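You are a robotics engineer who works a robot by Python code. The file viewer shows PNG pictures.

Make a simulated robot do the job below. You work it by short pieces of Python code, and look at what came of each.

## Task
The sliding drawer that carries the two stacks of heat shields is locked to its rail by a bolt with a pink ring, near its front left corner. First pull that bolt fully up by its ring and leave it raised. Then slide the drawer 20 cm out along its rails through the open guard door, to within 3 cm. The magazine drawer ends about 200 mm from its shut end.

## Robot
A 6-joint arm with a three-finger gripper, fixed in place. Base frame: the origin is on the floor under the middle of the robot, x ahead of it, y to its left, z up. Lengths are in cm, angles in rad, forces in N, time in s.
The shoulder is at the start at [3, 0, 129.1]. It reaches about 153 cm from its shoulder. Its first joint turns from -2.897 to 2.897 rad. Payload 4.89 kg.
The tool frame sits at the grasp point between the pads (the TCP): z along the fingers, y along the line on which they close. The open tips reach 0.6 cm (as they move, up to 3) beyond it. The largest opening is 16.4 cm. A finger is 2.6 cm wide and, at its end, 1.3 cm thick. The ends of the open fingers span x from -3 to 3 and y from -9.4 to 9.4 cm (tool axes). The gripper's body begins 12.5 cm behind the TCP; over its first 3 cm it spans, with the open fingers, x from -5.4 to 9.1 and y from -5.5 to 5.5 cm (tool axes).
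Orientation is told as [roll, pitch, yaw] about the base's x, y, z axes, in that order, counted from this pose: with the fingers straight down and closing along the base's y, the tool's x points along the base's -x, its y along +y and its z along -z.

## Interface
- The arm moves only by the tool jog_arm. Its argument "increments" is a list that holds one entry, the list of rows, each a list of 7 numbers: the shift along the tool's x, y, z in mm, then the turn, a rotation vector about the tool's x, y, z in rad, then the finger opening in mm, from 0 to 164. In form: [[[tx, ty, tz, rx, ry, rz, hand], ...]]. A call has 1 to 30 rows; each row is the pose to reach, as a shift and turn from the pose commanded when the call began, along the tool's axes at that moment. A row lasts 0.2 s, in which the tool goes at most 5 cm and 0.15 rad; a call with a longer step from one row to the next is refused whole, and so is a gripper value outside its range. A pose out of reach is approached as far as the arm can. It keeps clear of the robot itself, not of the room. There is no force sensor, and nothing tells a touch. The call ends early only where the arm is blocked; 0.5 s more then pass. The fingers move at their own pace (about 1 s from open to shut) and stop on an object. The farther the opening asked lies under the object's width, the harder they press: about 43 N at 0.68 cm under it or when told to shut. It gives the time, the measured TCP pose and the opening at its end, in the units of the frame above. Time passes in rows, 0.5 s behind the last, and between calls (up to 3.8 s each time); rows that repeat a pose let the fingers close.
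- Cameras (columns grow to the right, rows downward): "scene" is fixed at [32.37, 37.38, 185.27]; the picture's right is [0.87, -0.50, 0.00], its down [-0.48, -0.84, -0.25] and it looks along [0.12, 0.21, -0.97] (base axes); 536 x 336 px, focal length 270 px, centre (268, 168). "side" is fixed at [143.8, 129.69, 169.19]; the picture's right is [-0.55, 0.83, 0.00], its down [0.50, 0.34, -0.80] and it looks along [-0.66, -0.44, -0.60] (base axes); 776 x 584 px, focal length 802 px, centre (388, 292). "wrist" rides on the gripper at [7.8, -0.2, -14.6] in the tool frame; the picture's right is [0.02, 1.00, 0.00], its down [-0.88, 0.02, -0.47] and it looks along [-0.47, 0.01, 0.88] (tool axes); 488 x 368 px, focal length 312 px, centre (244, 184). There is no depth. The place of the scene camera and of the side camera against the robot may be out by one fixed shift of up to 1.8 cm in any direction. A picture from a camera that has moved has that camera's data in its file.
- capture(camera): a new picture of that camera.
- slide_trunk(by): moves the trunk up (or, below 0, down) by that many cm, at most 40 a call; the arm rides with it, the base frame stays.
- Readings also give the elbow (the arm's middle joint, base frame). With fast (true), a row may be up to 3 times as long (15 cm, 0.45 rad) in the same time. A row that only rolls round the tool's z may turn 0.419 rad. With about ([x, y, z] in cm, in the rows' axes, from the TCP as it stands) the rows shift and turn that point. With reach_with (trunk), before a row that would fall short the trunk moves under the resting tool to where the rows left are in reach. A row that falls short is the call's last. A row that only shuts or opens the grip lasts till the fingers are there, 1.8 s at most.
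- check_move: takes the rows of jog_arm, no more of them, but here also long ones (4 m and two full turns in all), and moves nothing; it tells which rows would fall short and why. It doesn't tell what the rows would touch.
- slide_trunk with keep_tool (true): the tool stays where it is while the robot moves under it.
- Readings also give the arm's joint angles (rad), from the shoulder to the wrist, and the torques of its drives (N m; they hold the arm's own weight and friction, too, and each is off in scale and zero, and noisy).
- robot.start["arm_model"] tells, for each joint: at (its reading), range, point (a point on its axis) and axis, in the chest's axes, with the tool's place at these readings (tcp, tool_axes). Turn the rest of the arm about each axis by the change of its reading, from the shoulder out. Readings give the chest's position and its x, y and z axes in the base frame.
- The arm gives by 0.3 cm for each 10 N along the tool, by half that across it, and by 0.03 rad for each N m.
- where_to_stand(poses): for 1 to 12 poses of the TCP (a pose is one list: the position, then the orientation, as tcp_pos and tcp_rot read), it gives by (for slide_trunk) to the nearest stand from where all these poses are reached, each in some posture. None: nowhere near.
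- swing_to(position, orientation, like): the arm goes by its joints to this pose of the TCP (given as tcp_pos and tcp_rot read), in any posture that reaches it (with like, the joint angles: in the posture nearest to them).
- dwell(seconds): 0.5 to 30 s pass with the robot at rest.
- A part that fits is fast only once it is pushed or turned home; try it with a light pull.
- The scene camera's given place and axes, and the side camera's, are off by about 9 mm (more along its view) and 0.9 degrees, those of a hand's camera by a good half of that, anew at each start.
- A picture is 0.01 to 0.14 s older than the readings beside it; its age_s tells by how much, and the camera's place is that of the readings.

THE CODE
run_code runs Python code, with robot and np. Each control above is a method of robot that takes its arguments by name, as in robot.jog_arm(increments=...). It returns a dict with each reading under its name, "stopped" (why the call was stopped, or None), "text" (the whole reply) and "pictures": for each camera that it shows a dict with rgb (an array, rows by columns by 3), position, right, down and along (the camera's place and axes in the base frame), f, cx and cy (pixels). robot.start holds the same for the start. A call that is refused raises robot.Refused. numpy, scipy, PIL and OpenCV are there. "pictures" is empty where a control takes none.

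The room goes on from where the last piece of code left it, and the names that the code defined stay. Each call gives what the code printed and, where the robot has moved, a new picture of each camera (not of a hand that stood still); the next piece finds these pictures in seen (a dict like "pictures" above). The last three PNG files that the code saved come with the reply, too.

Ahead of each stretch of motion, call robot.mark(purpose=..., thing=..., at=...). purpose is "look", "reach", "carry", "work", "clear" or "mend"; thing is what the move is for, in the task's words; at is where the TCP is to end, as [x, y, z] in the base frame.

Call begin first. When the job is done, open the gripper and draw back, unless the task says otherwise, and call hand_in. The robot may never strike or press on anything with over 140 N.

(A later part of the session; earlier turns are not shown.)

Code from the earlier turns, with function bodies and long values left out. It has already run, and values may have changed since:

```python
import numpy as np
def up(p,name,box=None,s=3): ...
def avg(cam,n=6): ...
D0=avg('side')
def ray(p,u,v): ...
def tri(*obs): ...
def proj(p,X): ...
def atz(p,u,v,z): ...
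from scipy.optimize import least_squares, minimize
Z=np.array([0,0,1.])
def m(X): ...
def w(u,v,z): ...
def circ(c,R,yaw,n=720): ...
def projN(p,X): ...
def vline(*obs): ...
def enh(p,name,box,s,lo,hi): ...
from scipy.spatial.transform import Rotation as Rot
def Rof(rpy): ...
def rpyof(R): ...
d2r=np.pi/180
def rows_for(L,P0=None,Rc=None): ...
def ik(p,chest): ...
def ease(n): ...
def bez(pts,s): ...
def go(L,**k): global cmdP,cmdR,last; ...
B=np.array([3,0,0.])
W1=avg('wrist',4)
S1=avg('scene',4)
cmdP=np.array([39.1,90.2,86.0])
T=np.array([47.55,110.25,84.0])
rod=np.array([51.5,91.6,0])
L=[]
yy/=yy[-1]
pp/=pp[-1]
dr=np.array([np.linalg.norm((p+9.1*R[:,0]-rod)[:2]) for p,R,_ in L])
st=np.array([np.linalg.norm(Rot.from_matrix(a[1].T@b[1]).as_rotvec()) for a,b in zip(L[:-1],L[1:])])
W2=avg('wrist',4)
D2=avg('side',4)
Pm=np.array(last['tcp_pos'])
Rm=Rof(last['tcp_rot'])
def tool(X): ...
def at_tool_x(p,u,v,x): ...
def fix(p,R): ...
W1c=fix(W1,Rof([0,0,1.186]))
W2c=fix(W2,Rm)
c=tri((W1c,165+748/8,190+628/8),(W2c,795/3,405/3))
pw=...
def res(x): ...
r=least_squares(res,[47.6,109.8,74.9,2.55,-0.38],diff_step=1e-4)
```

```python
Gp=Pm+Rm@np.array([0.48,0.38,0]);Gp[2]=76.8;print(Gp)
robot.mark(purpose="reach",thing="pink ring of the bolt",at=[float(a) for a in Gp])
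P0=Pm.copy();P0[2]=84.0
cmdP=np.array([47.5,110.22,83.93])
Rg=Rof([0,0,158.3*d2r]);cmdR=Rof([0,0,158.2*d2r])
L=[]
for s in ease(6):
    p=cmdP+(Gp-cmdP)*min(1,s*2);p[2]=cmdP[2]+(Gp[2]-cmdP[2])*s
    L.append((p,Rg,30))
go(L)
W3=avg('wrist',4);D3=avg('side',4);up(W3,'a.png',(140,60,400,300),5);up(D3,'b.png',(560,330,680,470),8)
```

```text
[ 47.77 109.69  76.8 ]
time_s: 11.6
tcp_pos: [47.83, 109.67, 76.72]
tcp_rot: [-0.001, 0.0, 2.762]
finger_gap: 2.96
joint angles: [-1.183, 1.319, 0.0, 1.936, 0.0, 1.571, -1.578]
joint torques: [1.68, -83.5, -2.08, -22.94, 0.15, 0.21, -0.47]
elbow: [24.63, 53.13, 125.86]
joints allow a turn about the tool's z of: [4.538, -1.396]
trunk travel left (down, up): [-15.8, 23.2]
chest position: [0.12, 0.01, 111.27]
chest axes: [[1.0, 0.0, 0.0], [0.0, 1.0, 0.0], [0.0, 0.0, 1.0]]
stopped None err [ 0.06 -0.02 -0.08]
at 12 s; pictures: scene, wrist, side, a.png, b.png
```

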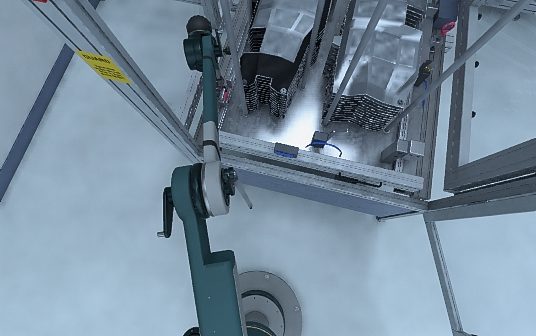

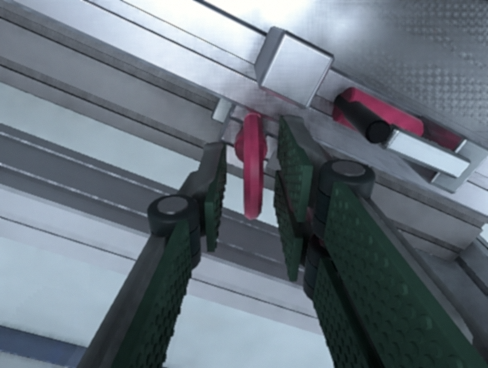

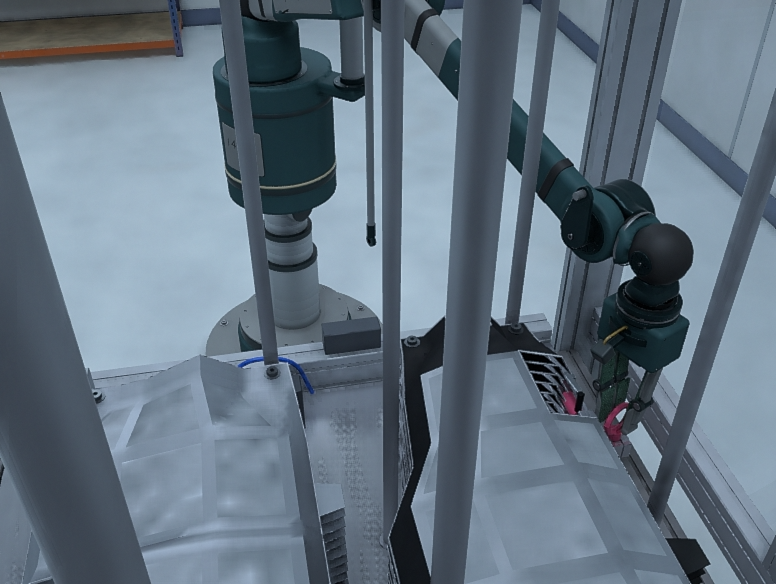

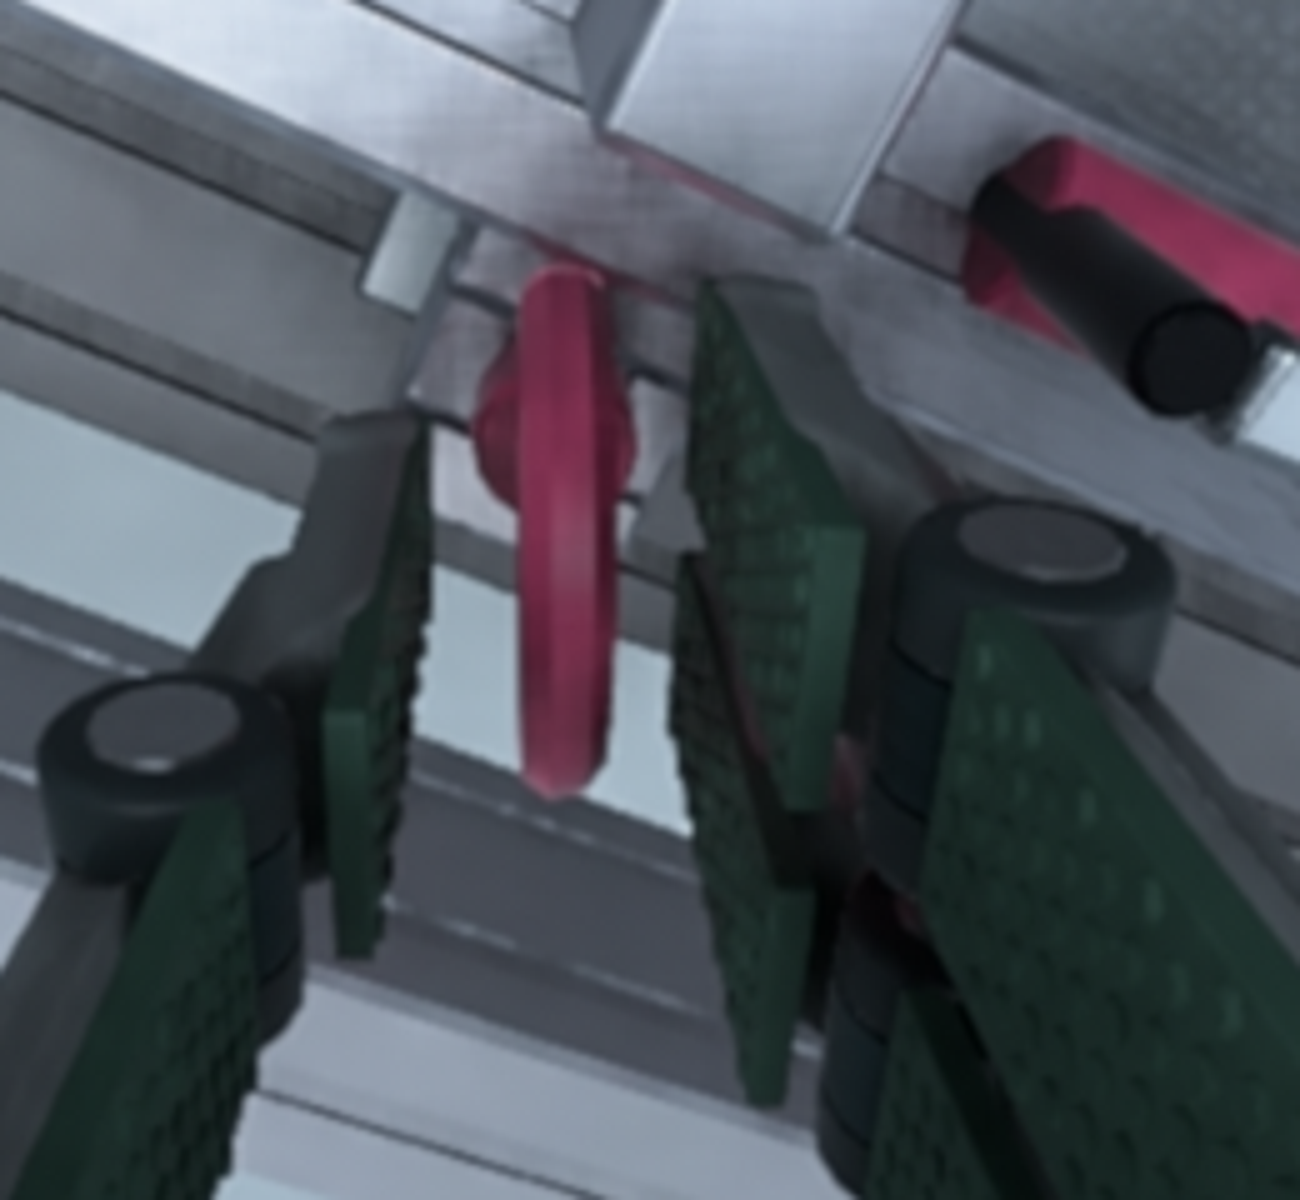

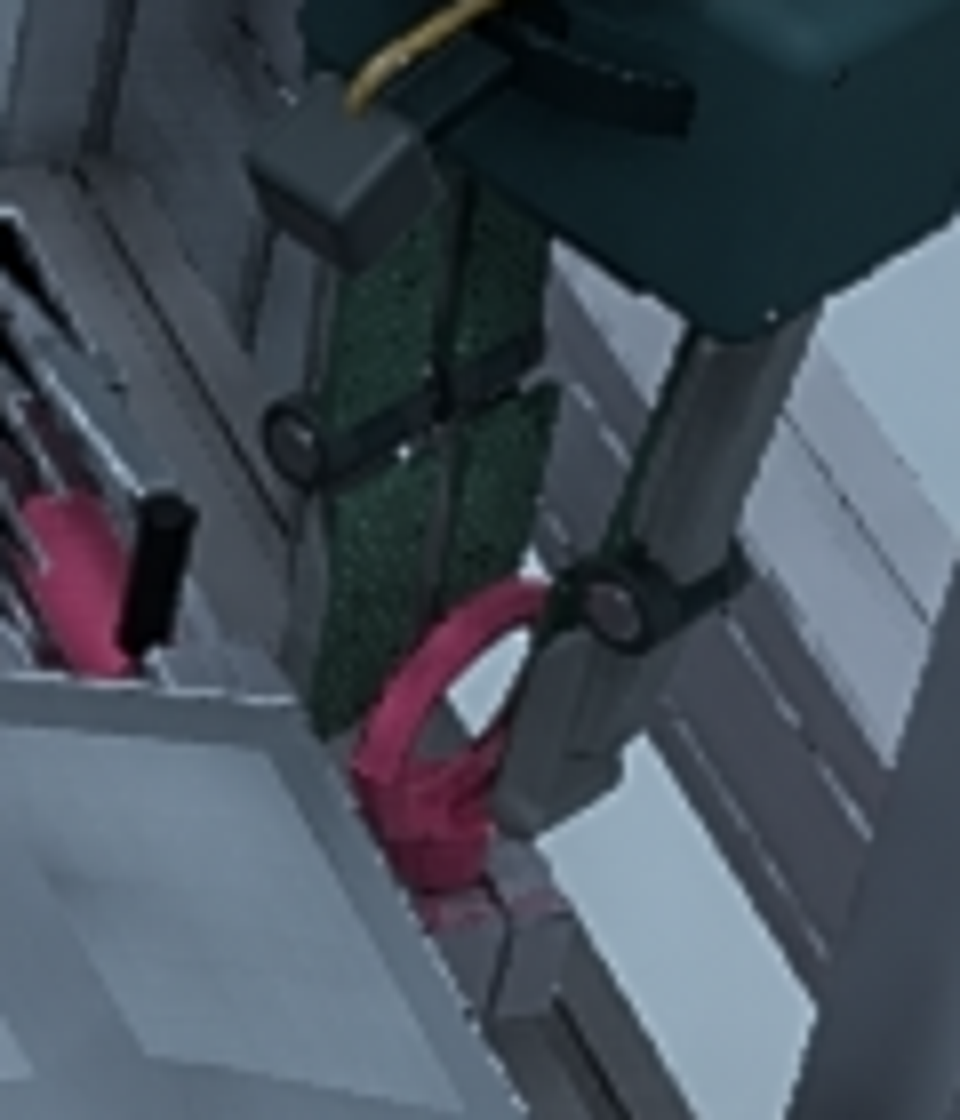

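```python
go([(Gp,Rg,0)])
W4=avg('wrist',3)
robot.mark(purpose="work",thing="bolt with the pink ring",at=[float(Gp[0]),float(Gp[1]),80.0])
assert 0.5<last['finger_gap']<1.4
go([(Gp+Z*h,Rg,0) for h in (0.4,0.9,1.5,2.0)])
W5=avg('wrist',3);D5=avg('side',3);up(W4,'c.png',(140,60,400,300),4);up(W5,'a.png',(140,60,400,300),4);up(D5,'b.png',(560,330,680,470),8)
```

```text
time_s: 12.3
tcp_pos: [47.8, 109.71, 76.85]
tcp_rot: [0.023, 0.0, 2.773]
finger_gap: 0.93
joint angles: [-1.183, 1.333, 0.0, 1.918, 0.0, 1.592, -1.592]
joint torques: [2.2, -85.12, -1.32, -22.91, -0.07, -0.42, -0.12]
elbow: [24.68, 53.31, 124.98]
joints allow a turn about the tool's z of: [4.538, -1.396]
trunk travel left (down, up): [-15.8, 23.2]
chest position: [0.13, 0.03, 111.27]
chest axes: [[1.0, 0.0, -0.0001], [0.0, 1.0, -0.0002], [0.0001, 0.0002, 1.0]]
stopped None err [0.03 0.02 0.05]
time_s: 13.4
tcp_pos: [47.81, 109.82, 78.66]
tcp_rot: [0.022, 0.0, 2.775]
finger_gap: 0.93
joint angles: [-1.183, 1.316, 0.0, 1.901, 0.0, 1.593, -1.593]
joint torques: [3.02, -83.75, -3.68, -22.92, -0.71, 0.53, -0.13]
elbow: [24.54, 53.13, 126.09]
joints allow a turn about the tool's z of: [4.538, -1.396]
trunk travel left (down, up): [-15.8, 23.2]
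chest position: [0.13, 0.02, 111.28]
chest axes: [[1.0, 0.0, -0.0001], [0.0, 1.0, -0.0001], [0.0001, 0.0001, 1.0]]
stopped None err [ 0.04  0.13 -0.14]
at 13 s; pictures: scene, wrist, side, c.png, a.png, b.png
```

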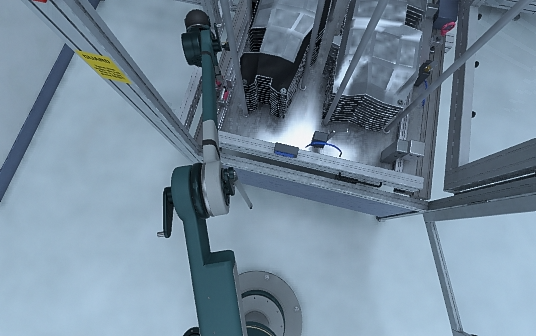

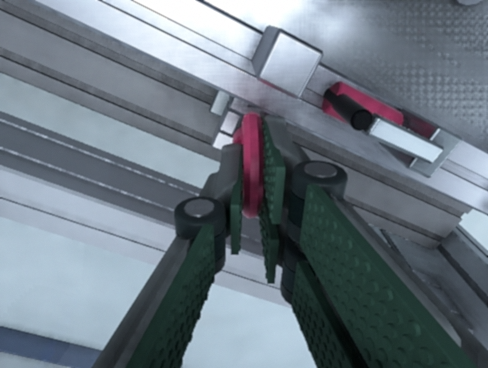

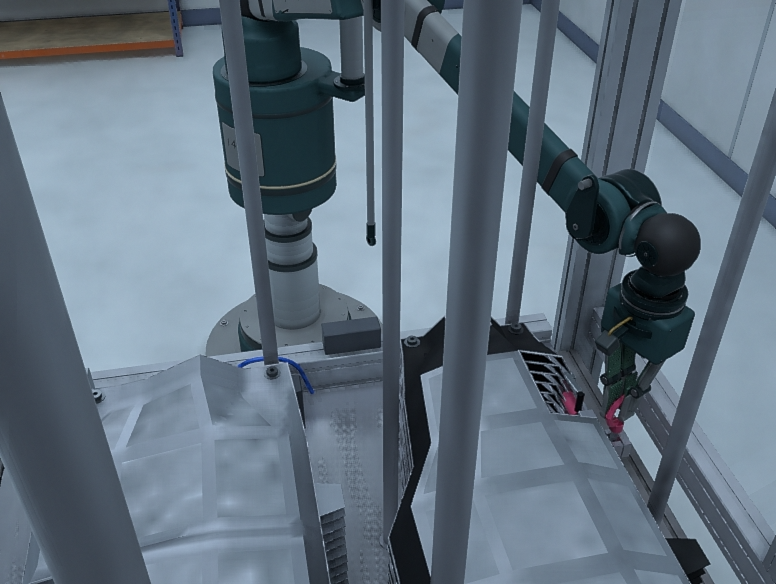

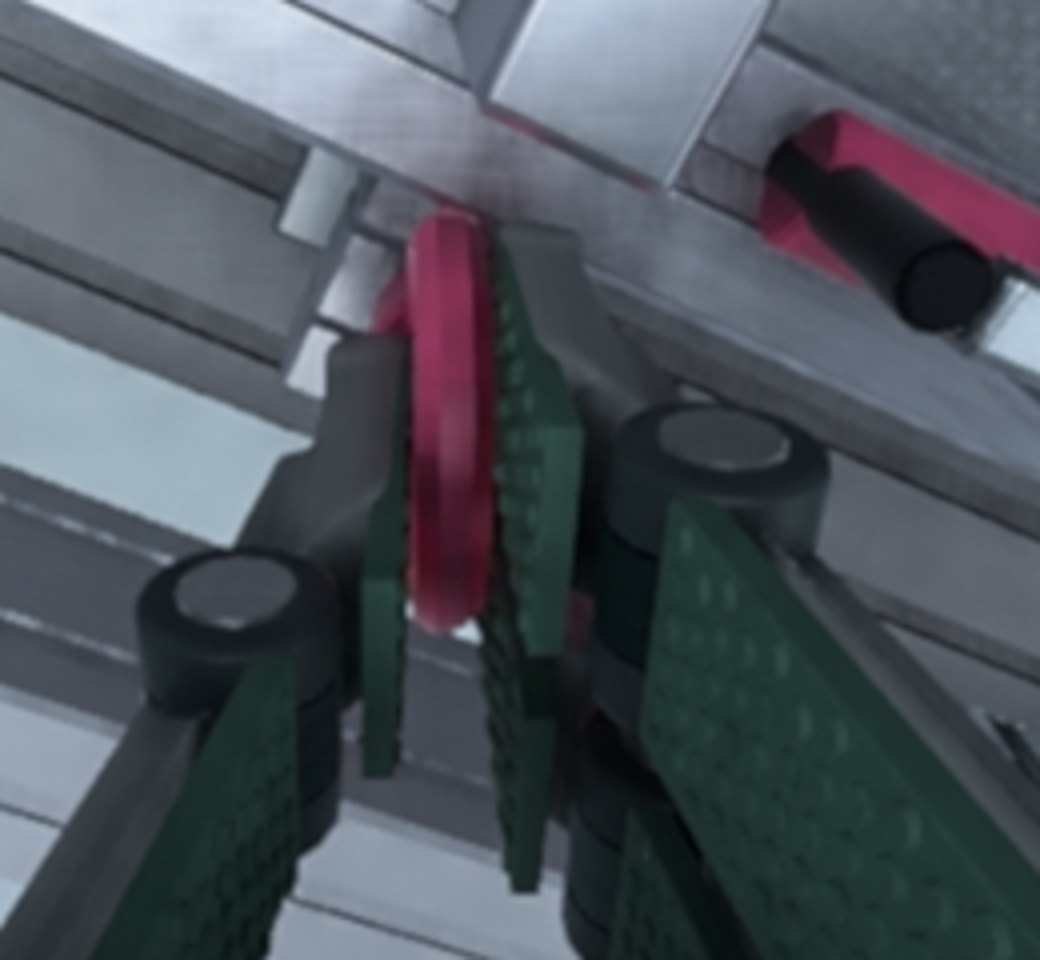

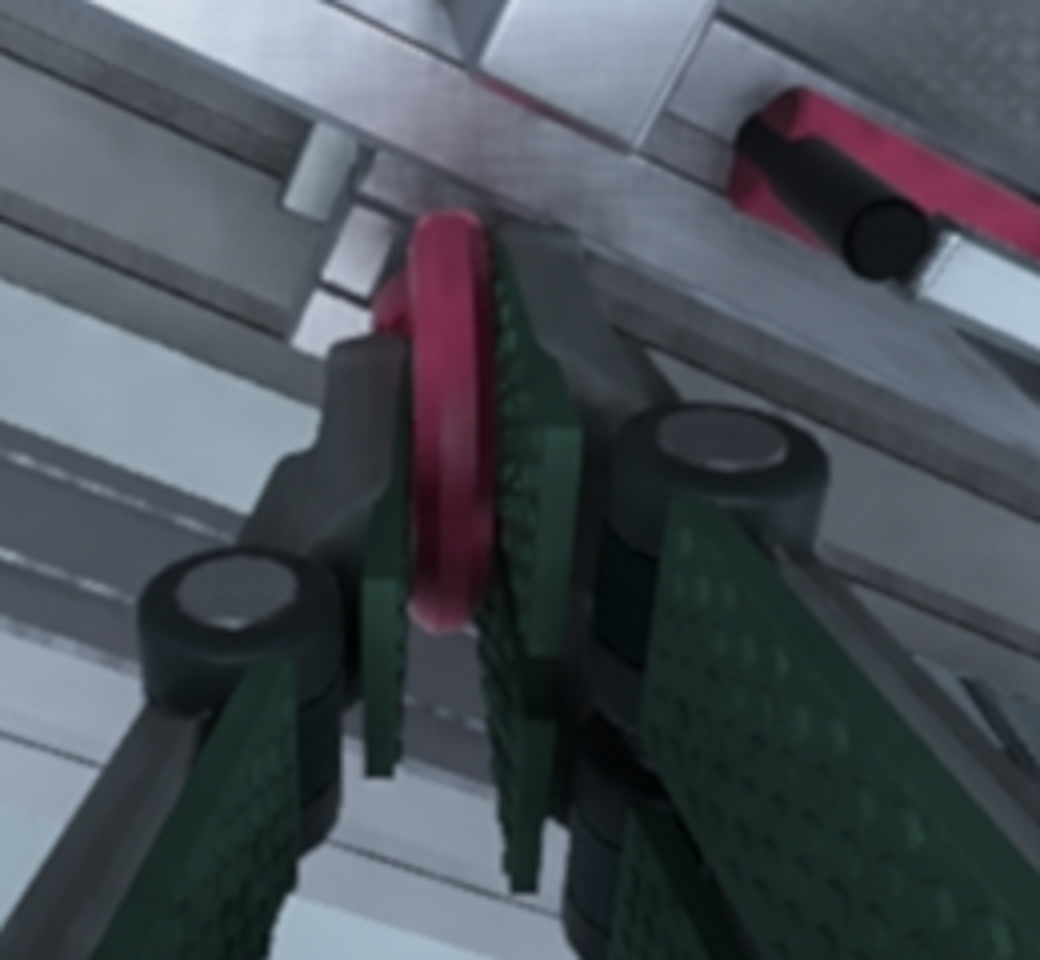

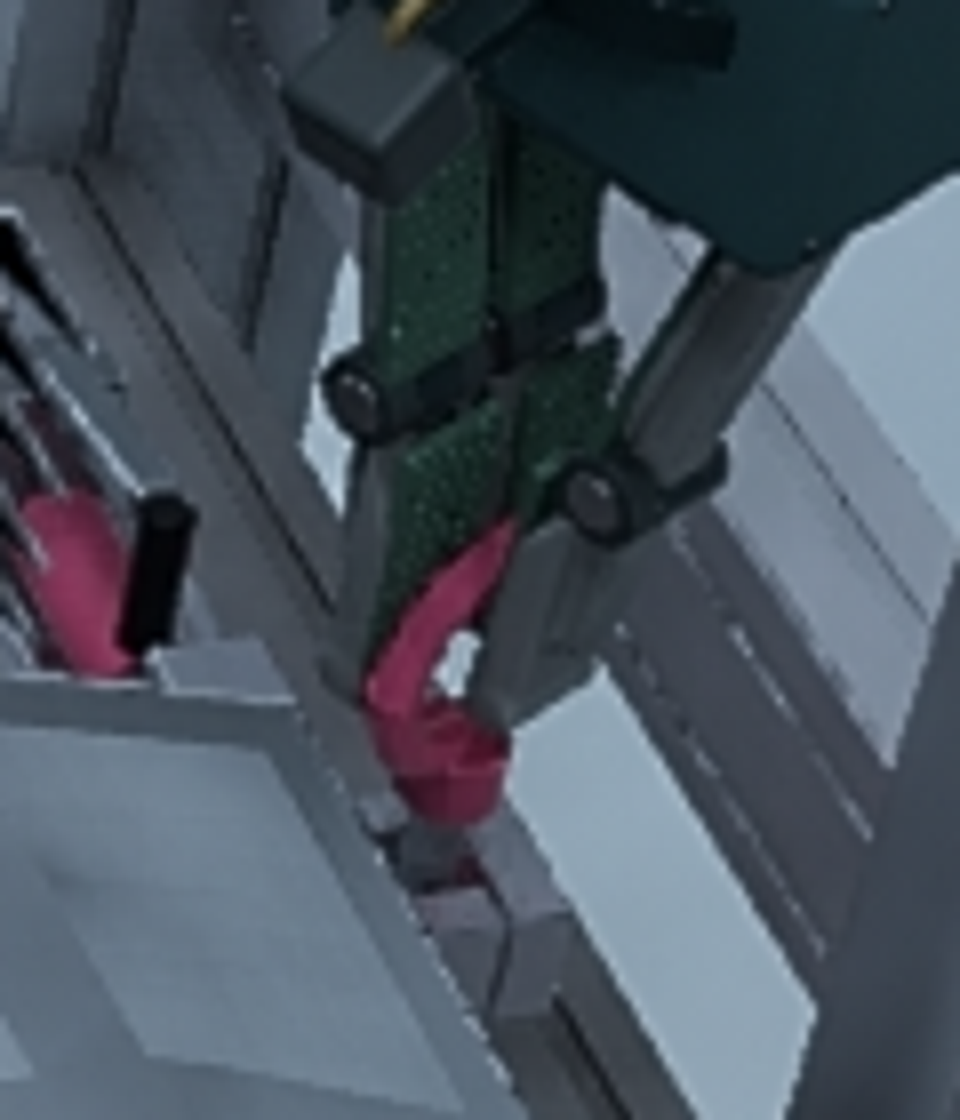

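```python
h=2.0
while h<7:
    r=go([(Gp+Z*(h+d),Rg,0) for d in (0.6,1.2)]);h+=1.2
    lag=cmdP[2]-r['tcp_pos'][2];print('h',h,'lag',lag)
    if lag>0.45 or r['stopped']:break
W6=avg('wrist',3);D6=avg('side',3);up(W6,'a.png',(140,60,400,300),4);up(D6,'b.png',(560,330,680,470),8)
```

```text
time_s: 14.1
tcp_pos: [47.72, 109.72, 79.86]
tcp_rot: [0.022, 0.0, 2.775]
finger_gap: 0.93
joint angles: [-1.183, 1.304, 0.0, 1.888, 0.0, 1.593, -1.593]
joint torques: [4.2, -84.2, -2.12, -21.2, -0.41, 0.63, 0.07]
elbow: [24.73, 52.87, 127.14]
joints allow a turn about the tool's z of: [4.538, -1.396]
trunk travel left (down, up): [-15.8, 23.2]
chest position: [0.13, 0.02, 111.28]
chest axes: [[1.0, 0.0, -0.0001], [0.0, 1.0, -0.0001], [0.0001, 0.0001, 1.0]]
stopped None err [-0.05  0.03 -0.14]
h 3.2 lag 0.14000000000000057
time_s: 14.8
tcp_pos: [47.72, 109.73, 79.87]
tcp_rot: [0.022, 0.001, 2.775]
finger_gap: 0.93
joint angles: [-1.183, 1.299, 0.0, 1.892, -0.002, 1.592, -1.592]
joint torques: [3.34, -100.33, -1.79, -37.85, -0.25, -0.89, -0.15]
elbow: [24.44, 52.91, 126.94]
joints allow a turn about the tool's z of: [4.538, -1.396]
trunk travel left (down, up): [-15.8, 23.2]
chest position: [0.16, 0.14, 111.14]
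chest axes: [[1.0, 0.0, -0.0006], [0.0, 1.0, -0.0013], [0.0006, 0.0013, 1.0]]
stopped None err [-0.05  0.04 -1.33]
h 4.4 lag 1.3299999999999983
at 15 s; pictures: scene, wrist, side, a.png, b.png
```

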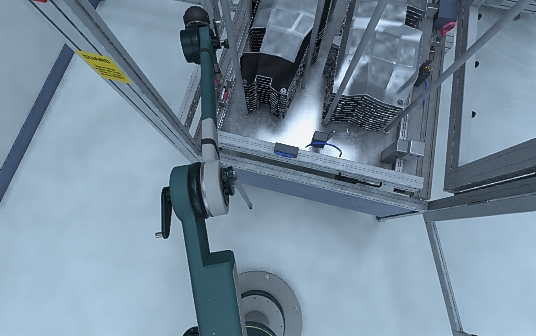

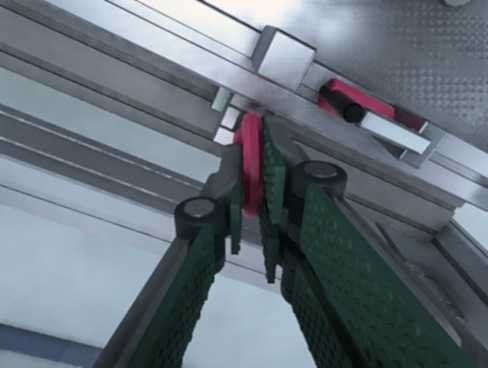

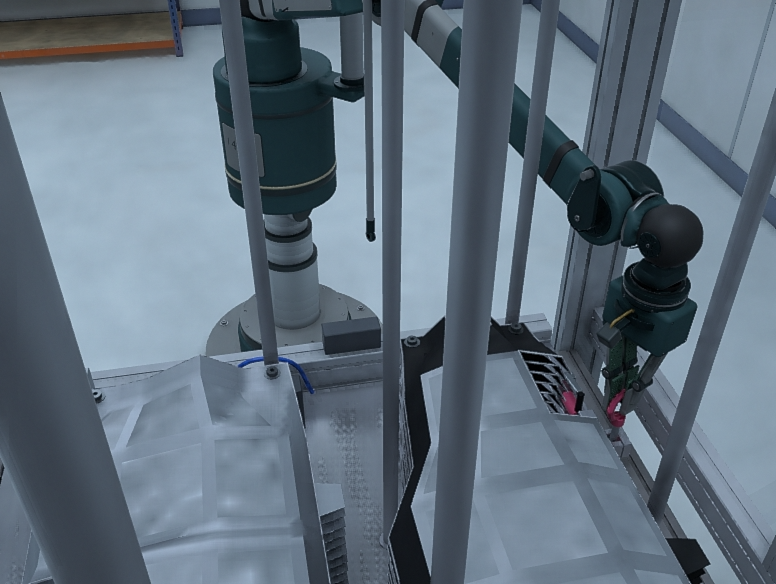

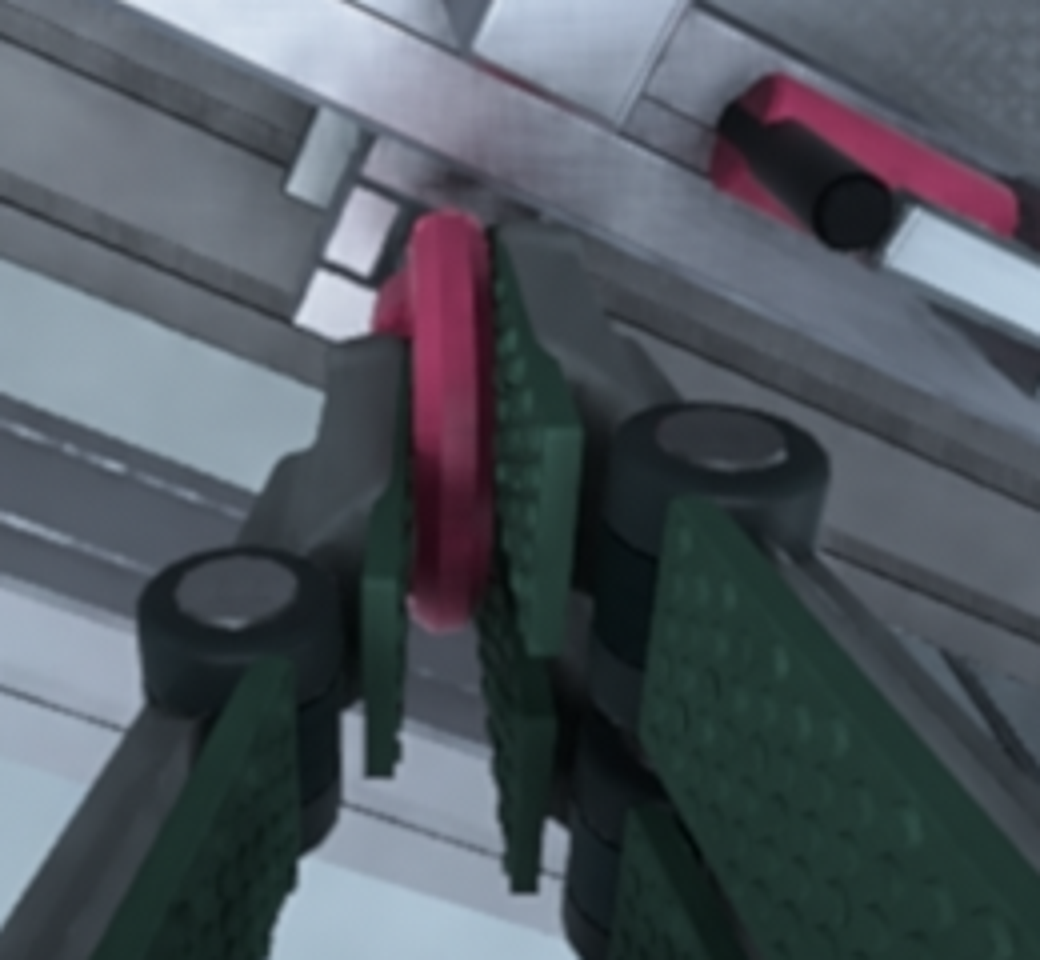

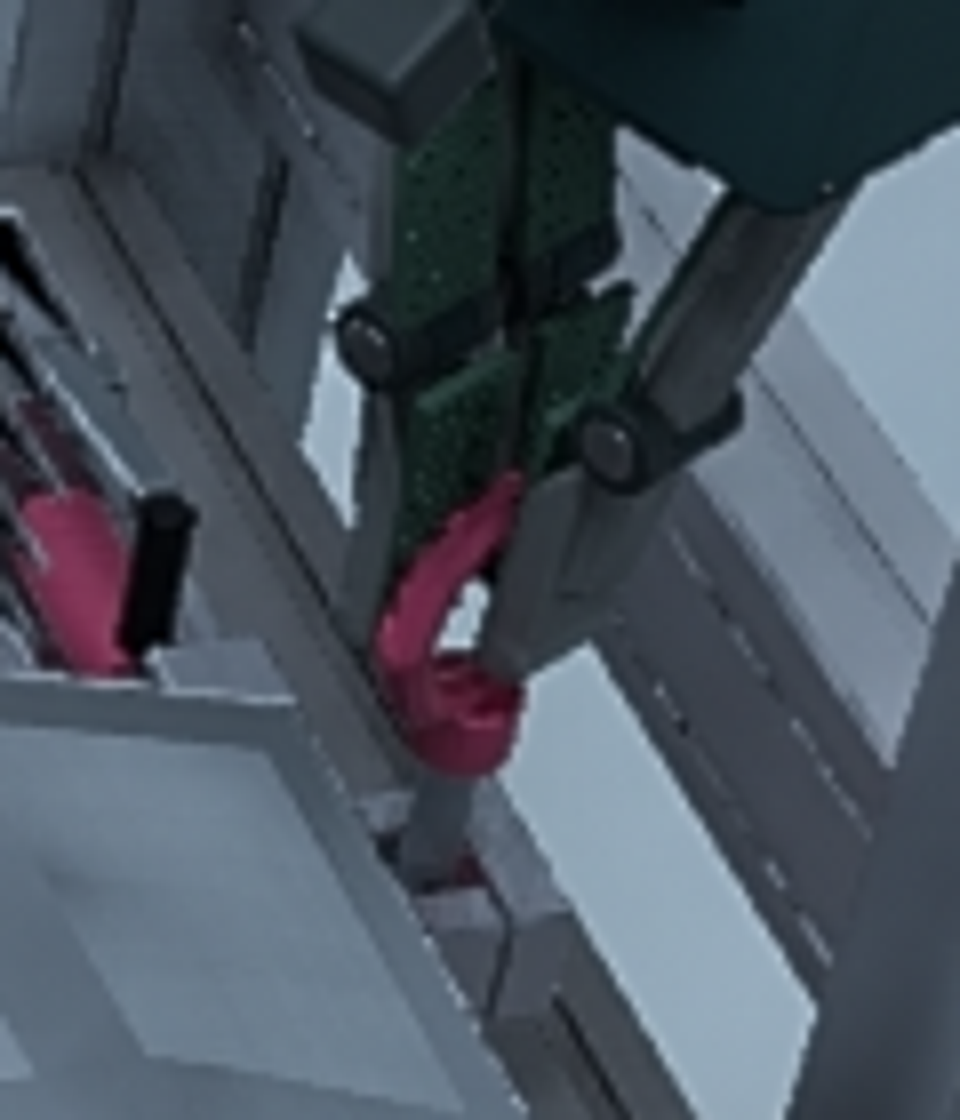

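```python
robot.mark(purpose="clear",thing="bolt with the pink ring",at=[float(Gp[0]),float(Gp[1]),87.5])
def zz(z): p=Gp.copy();p[2]=z;return p
L=[(zz(80.5),Rg,0),(zz(80.1),Rg,0),(zz(80.1),Rg,32)]+[(zz(z),Rg,32) for z in (80.4,81.5,83.5,85.5,87,87.5)]
go(L)
W7=avg('wrist',3);D7=avg('side',3);up(W7,'a.png',(140,20,400,260),4);up(D7,'b.png',(560,330,680,470),8)
```

```text
time_s: 17.3
tcp_pos: [47.74, 109.57, 87.47]
tcp_rot: [-0.002, 0.001, 2.761]
finger_gap: 3.17
joint angles: [-1.183, 1.22, 0.0, 1.836, 0.0, 1.571, -1.578]
joint torques: [2.6, -80.38, -1.36, -23.0, -0.06, 0.23, -0.72]
elbow: [24.18, 51.69, 131.44]
joints allow a turn about the tool's z of: [4.538, -1.396]
trunk travel left (down, up): [-15.8, 23.2]
chest position: [-0.13, -0.02, 111.14]
chest axes: [[1.0, 0.0, 0.0001], [0.0, 1.0, 0.0001], [-0.0001, -0.0001, 1.0]]
stopped None err [-0.03 -0.12 -0.03]
at 17 s; pictures: scene, wrist, side, a.png, b.png
```

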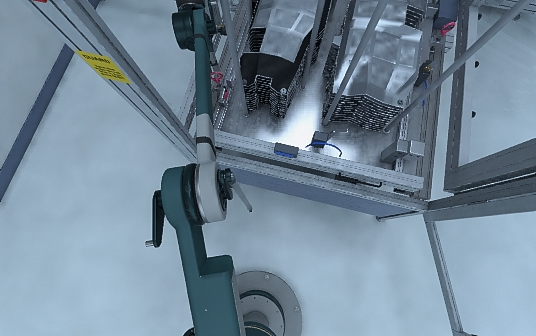

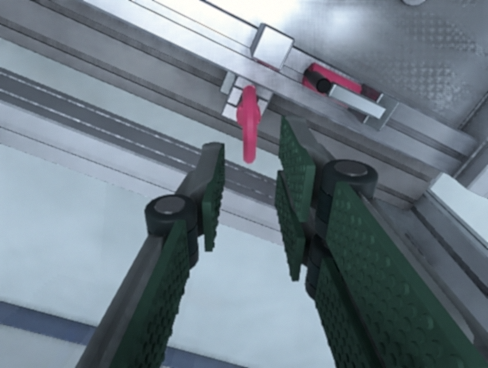

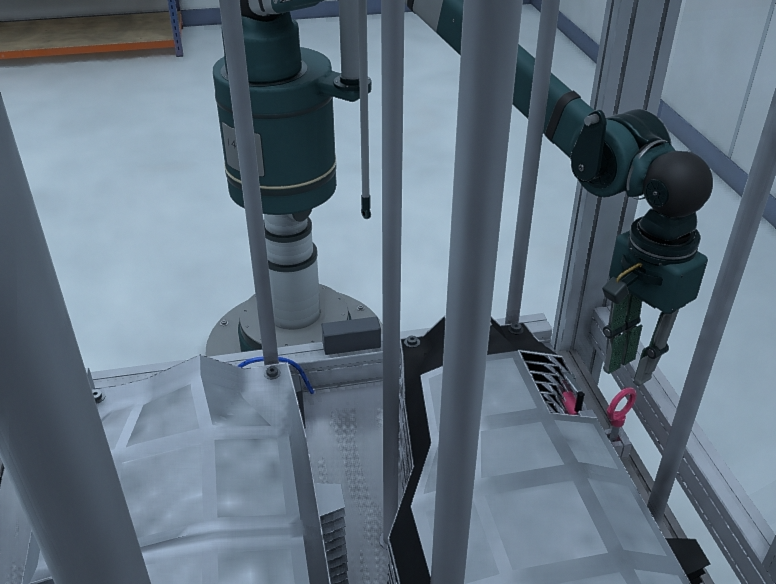

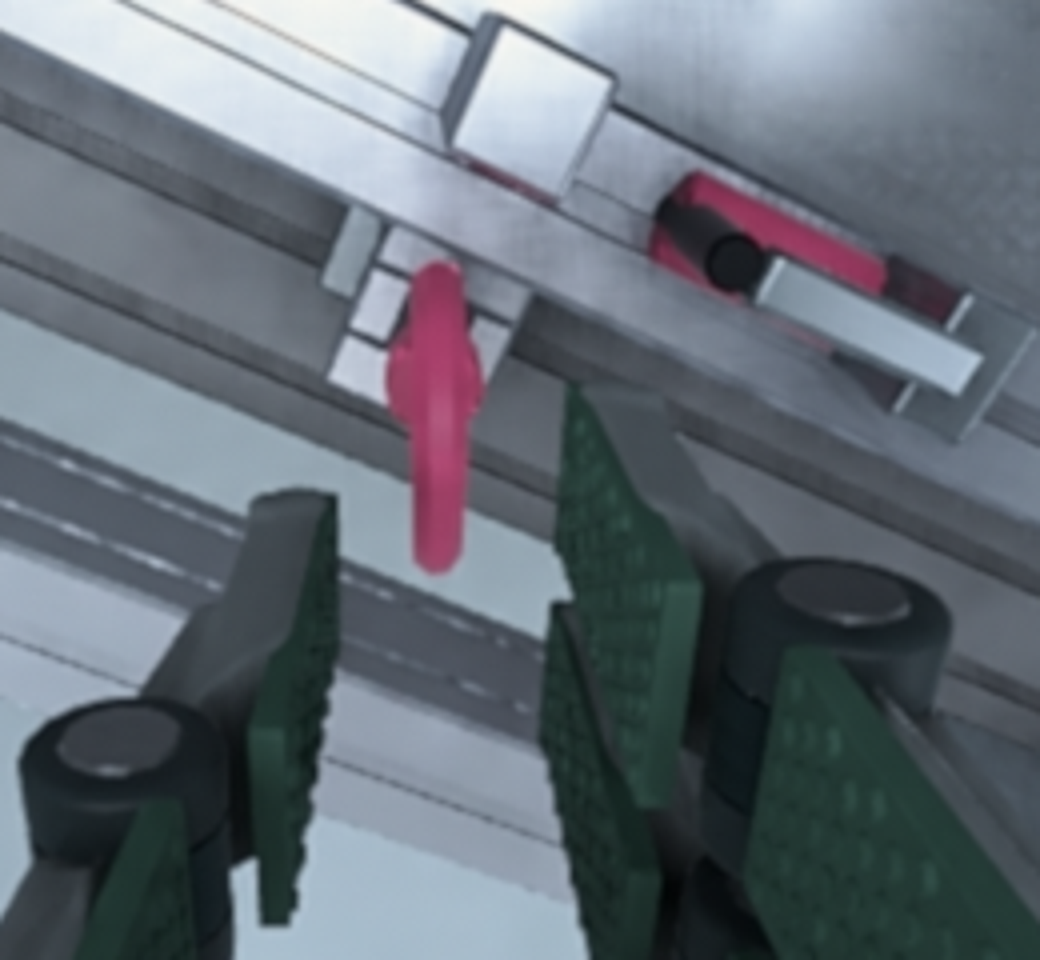

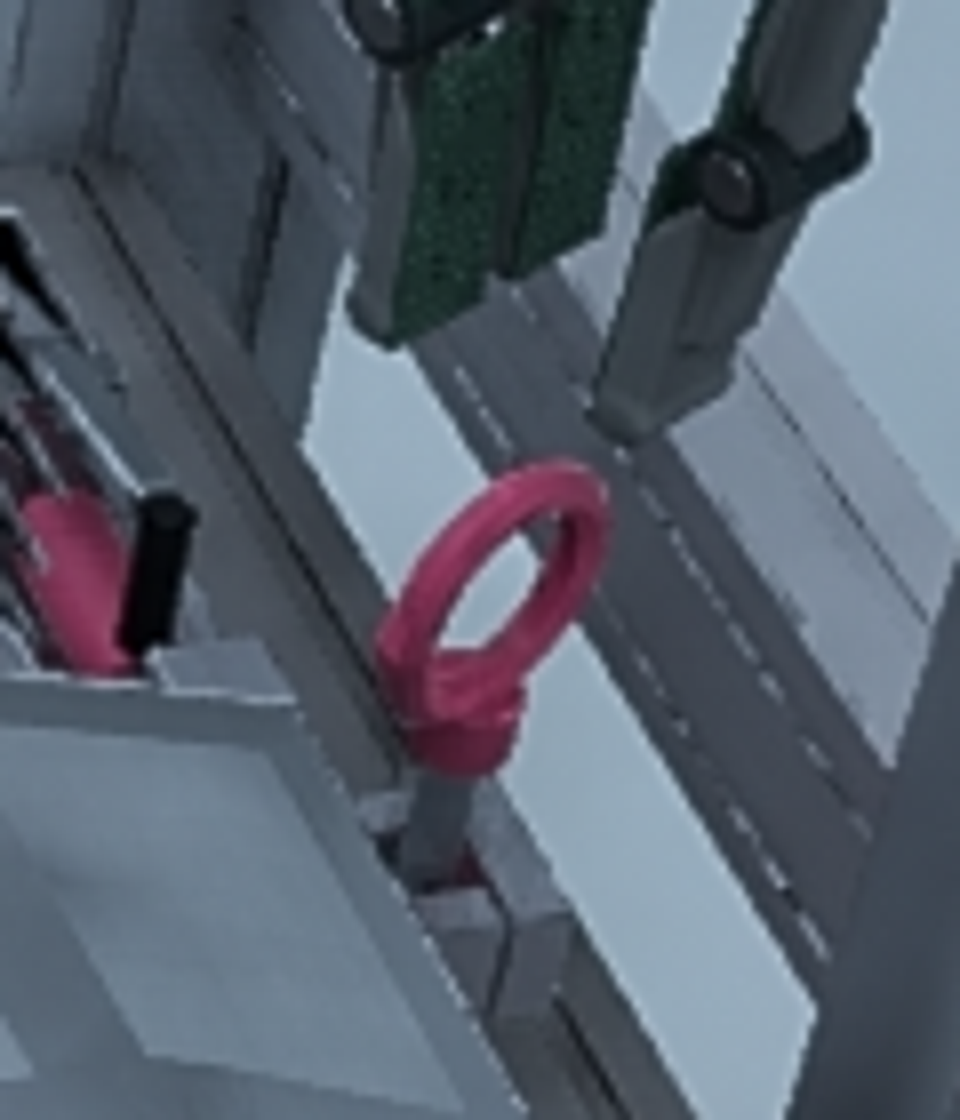

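```python
O=np.array([29.25,88.3,0]); ang=np.radians(-44.6)
U=np.array([np.cos(ang),np.sin(ang),0]); V=np.array([-np.sin(ang),np.cos(ang),0])
W7c=fix(W7,Rof(last['tcp_rot']))
r1=vline((W1c,430/3,450/3),(W1c,20/3,1040/3),(D0,1027/2,620/2),(D0,1100/2,10/2),(W7c,414,-3));print('rod',r1,m(r1[0]))
rod=r1[0]
pe=vline((W1c,1150/3,195/3),(W1c,1450/3,300/3),(D0,1140/2,690/2),(D0,1250/2,10/2));print('post',pe,m(pe[0]))
print('now',m(cmdP),'block',m([54.24,68.5,78.6]),m([61.38,61.68,78.8]))
def foot(p,R,g):
    hy=max(5.6,g/20+3.0)
    pts=[(x,y) for x in np.linspace(-5.4,5.4,7) for y in (-5.6,5.6)]+[(x,y) for x in (-5.4,5.4) for y in np.linspace(-5.6,5.6,7)]+[(9.2,-1.6),(9.2,0),(9.2,1.6),(7,1.6),(7,-1.6),(-3.4,hy),(3.4,hy),(1.6,-hy),(-1.6,-hy)]
    return np.array([p+R[:,0]*x+R[:,1]*y for x,y in pts])
def clear(p,R,g):
    F=np.array([m(q) for q in foot(np.array(p),R,g)])[:,:2]
    dr=np.linalg.norm(F-m(rod)[:2],axis=1).min()-1.1
    dx=np.maximum(np.maximum(F[:,0]+4.3,-13.5-F[:,0]),0);dy=np.maximum(np.maximum(F[:,1]-4.3,-5.5-F[:,1]),0)
    return dr,np.hypot(dx,dy).min()
a=m(cmdP);n=18
L=[]
for s in ease(n):
    q=bez([a,[-2,13,87.5],[3,2.4,86.5],[24,2.4,82]],s)
    yaw=bez([158.3,110,110,135.4],s)
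    g=32+(85-32)*np.clip((s-0.45)/0.35,0,1)
    L.append((w(*q),Rof([0,0,float(yaw)*d2r]),g))
    print(q,round(float(yaw)),np.array(clear(*L[-1])))
st=np.array([np.linalg.norm(Rot.from_matrix(a[1].T@b[1]).as_rotvec()) for a,b in zip(L[:-1],L[1:])]);print(st.max(),max(np.linalg.norm(a[0]-b[0]) for a,b in zip(L[:-1],L[1:])))
Rb=Rof([0,0,135.4*d2r])
print(robot.check_move(increments=[rows_for(L+[(w(24,2.4,73.8),Rb,85),(w(24,-8,73.8),Rb,85),(w(24,-18.5,73.8),Rb,85),(w(24,-18.5,88),Rb,85)])])['text'])
```

```text
rod (array([51.18, 91.31,  0.  ]), array([0.49, 0.07, 0.28, 0.24, 0.08])) [13.5  17.54  0.  ]
post (array([23.97, 92.66,  0.  ]), array([-0.02,  0.02,  0.48, -0.47])) [-6.82 -0.6   0.  ]
now [-1.84 28.23 87.5 ] block [31.7   3.45 78.6 ] [41.57  3.61 78.8 ]
[-1.83 26.77 87.5 ] 154 [ 9.04 15.45]
[-1.79 24.98 87.48] 149 [ 8.23 14.  ]
[-1.65 22.94 87.45] 143 [ 6.59 12.38]
[-1.39 20.72 87.4 ] 137 [ 4.85 10.64]
[-0.97 18.41 87.31] 132 [4.2 8.7]
[-0.34 16.07 87.17] 127 [3.55 6.62]
[ 0.54 13.78 86.99] 124 [4.34 4.7 ]
[ 1.69 11.6  86.74] 121 [4.4  2.99]
[ 3.15  9.6  86.44] 119 [4.33 1.59]
[ 4.9   7.82 86.07] 119 [5.09 2.41]
[ 6.95  6.29 85.63] 119 [5.68 4.49]
[ 9.27  5.04 85.14] 120 [5.6  6.88]
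[11.78  4.05 84.61] 122 [5.42 9.54]
[14.42  3.33 84.05] 125 [ 5.72 12.37]
[17.09  2.85 83.48] 127 [ 6.79 15.26]
[19.67  2.57 82.93] 130 [ 7.91 18.09]
[22.02  2.43 82.42] 133 [ 8.77 20.69]
[24.   2.4 82. ] 135 [ 9.72 22.9 ]
0.09781986326152518 2.796174716638435
every row is in reach
at 17 s; pictures: scene, wrist, side
```

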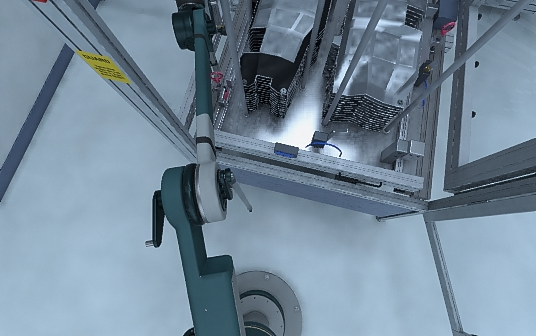

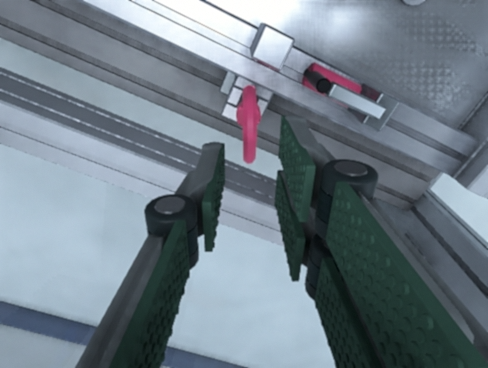

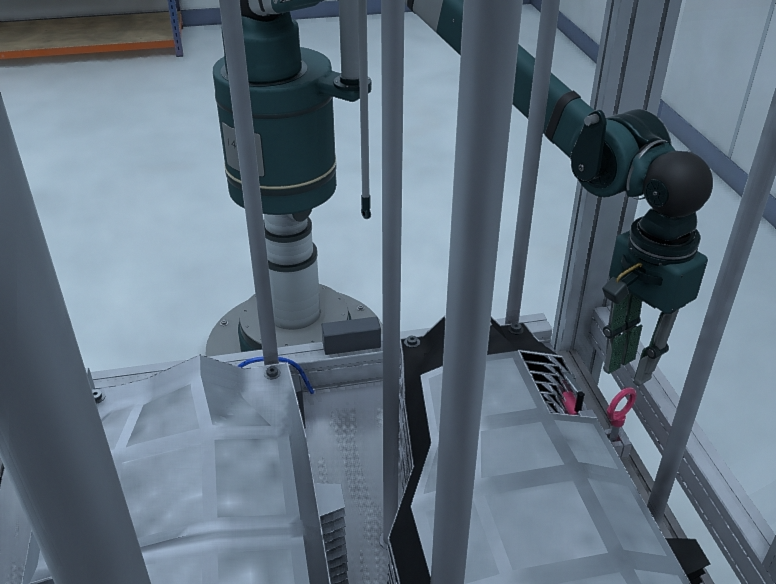

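```python
c=tri((W1c,1380/3,297/3),(D0,480+457/4,280+110/4));print('rail/post joint',c,m(c[0]))
c=tri((W1c,1143/3,195/3),(D0,480+360/4,280+287/4));print('groove/post',c,m(c[0]))
S7=avg('scene',3)
for S_,uv,P_ in ((S1,(177,95),[39.1,90.2,86]),(S7,(172,27),[47.74,109.57,87.47])):
    X=atz(S_,*uv,P_[2]+29.7);rr=np.array(P_)-B;rr[2]=0;rr/=np.linalg.norm(rr);print('housing t,r',(X-P_)@np.array([rr[1],-rr[0],0]),(X-P_)@rr)
up(S1,'a.png',(160,30,250,150),8);up(S7,'b.png',(150,0,250,100),8)
```

```text
rail/post joint (array([21.22, 95.49, 73.31]), [0.27, 0.27]) [-10.77  -0.52  73.31]
groove/post (array([23.6 , 93.09, 62.66]), [0.22, 0.22]) [-7.39 -0.56 62.66]
housing t,r -6.704682936388217 -9.215837176455494
housing t,r -7.155451254528721 -8.588532496909513
at 17 s; pictures: a.png, b.png
```

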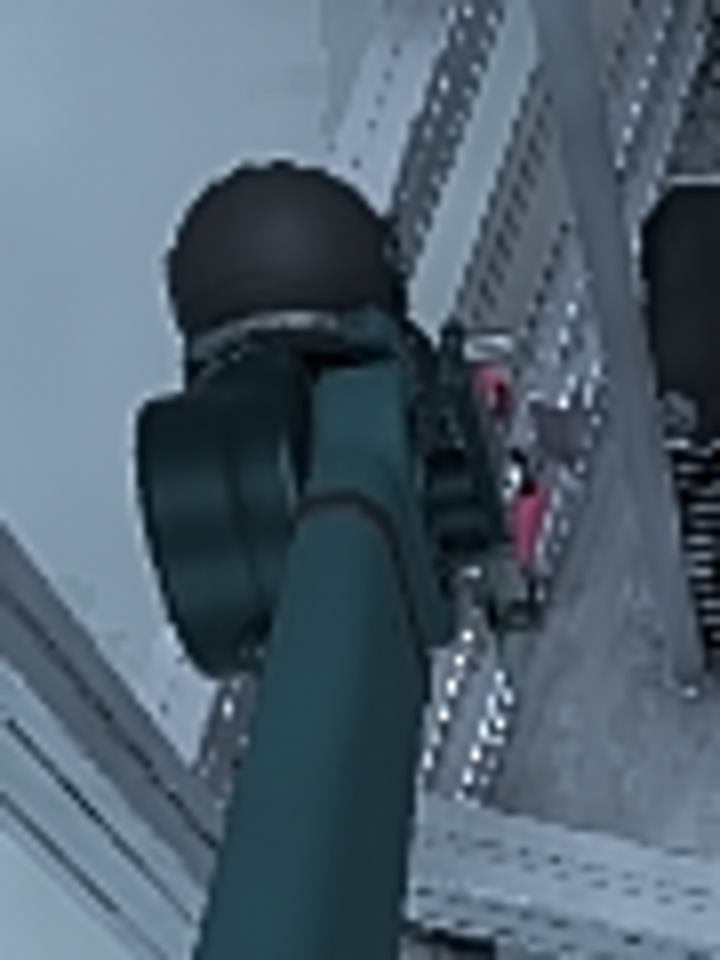

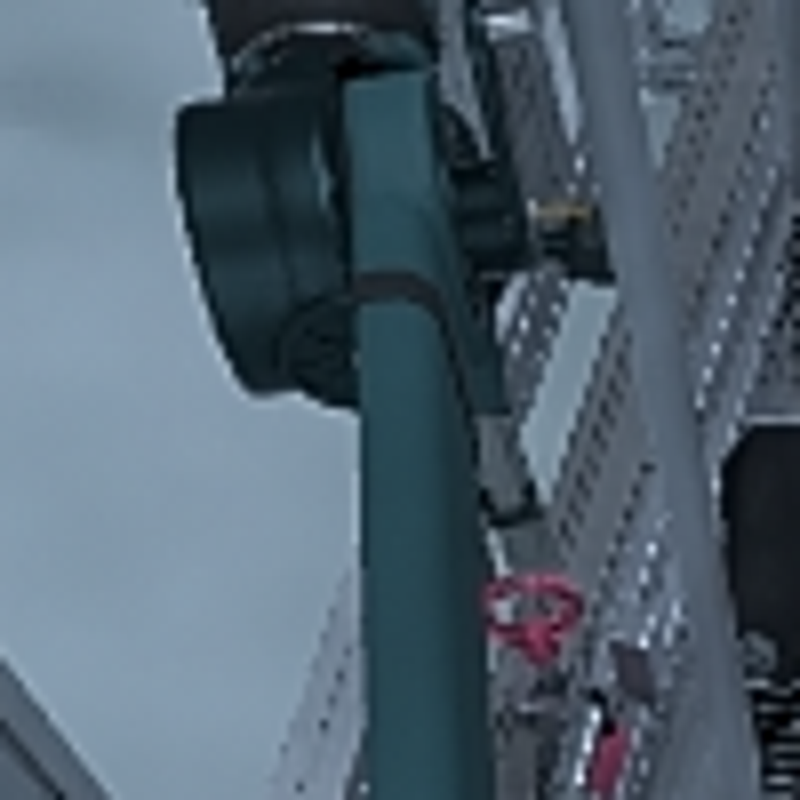

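```python
def clear(p,R,g):
    p=np.array(p);rr=p-B;rr[2]=0;rr/=np.linalg.norm(rr);tt=np.array([rr[1],-rr[0],0])
    arm=[p+rr*a+tt*b for a in (-4,-7,-10,-13,-16) for b in (-7.2,6)]
    F=np.array([m(q) for q in list(foot(p,R,g))+arm])[:,:2]
    dr=np.linalg.norm(F-m(rod)[:2],axis=1).min()-1.1
    dx=np.maximum(np.maximum(F[:,0]+4.3,-13.5-F[:,0]),0);dy=np.maximum(np.maximum(F[:,1]-0.3,-5.5-F[:,1]),0)
    return dr,np.hypot(dx,dy).min()
n=17;L=[]
for s in ease(n):
    q=bez([a,[-1.5,13,87.5],[3.5,2.4,86.5],[24,2.4,82]],s) if False else bez([m(cmdP),[-1.5,13,87.5],[3.5,2.4,86.5],[24,2.4,82]],s)
    yaw=bez([158.3,100,112,135.4],s)
    g=32+(85-32)*np.clip((s-0.45)/0.35,0,1)
    L.append((w(*q),Rof([0,0,float(yaw)*d2r]),g))
C=np.array([clear(*l) for l in L]);print(C.T)
st=np.array([np.linalg.norm(Rot.from_matrix(x[1].T@y[1]).as_rotvec()) for x,y in zip([(0,cmdR)]+L[:-1],L)]);print(st.max())
assert C.min()>3.3 and st.max()<0.148
robot.mark(purpose="reach",thing="front bar of the sliding drawer",at=[float(x) for x in w(24,2.4,73.8)])
go(L)
W8=avg('wrist',3);D8=avg('side',3);S8=avg('scene',3);up(W8,'a.png',None,3)
```

```text
[[ 3.67  4.06  4.66  4.4   3.6   3.75  4.35  4.01  4.72  5.65  5.53  5.4
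   5.55  6.63  7.85  8.74  9.72]
 [ 9.07  7.27  5.37  3.83  3.59  3.29  3.17  3.41  4.11  4.87  6.4   8.97
  11.91 14.94 17.89 20.25 22.18]]
0.1196241588620942
Traceback (most recent call last):
  File "code22", line 17, in <module>
    assert C.min()>3.3 and st.max()<0.148
           ^^^^^^^^^^^^^^^^^^^^^^^^^^^^^^
AssertionError
at 17 s; pictures: none, as the robot has not moved
```

```python
robot.mark(purpose="reach",thing="front bar of the sliding drawer",at=[float(x) for x in w(24,2.4,73.8)])
go(L)
W8=avg('wrist',3);D8=avg('side',3);S8=avg('scene',3);up(W8,'a.png',None,3)
```

```text
time_s: 21.1
tcp_pos: [47.87, 73.07, 82.02]
tcp_rot: [-0.004, -0.003, 2.357]
finger_gap: 8.49
joint angles: [-1.019, 0.763, 0.0, 2.456, 0.002, 1.566, -1.339]
joint torques: [3.02, -57.6, -2.37, -16.05, 0.11, 0.25, -0.61]
elbow: [24.2, 35.18, 153.89]
joints allow a turn about the tool's z of: [4.189, -1.571]
trunk travel left (down, up): [-15.8, 23.2]
chest position: [-0.12, -0.0, 111.14]
chest axes: [[1.0, 0.0001, 0.0], [-0.0001, 1.0, 0.0], [0.0, 0.0, 1.0]]
stopped None err [-0.15 -0.09  0.02]
at 21 s; pictures: scene, wrist, side, a.png
```

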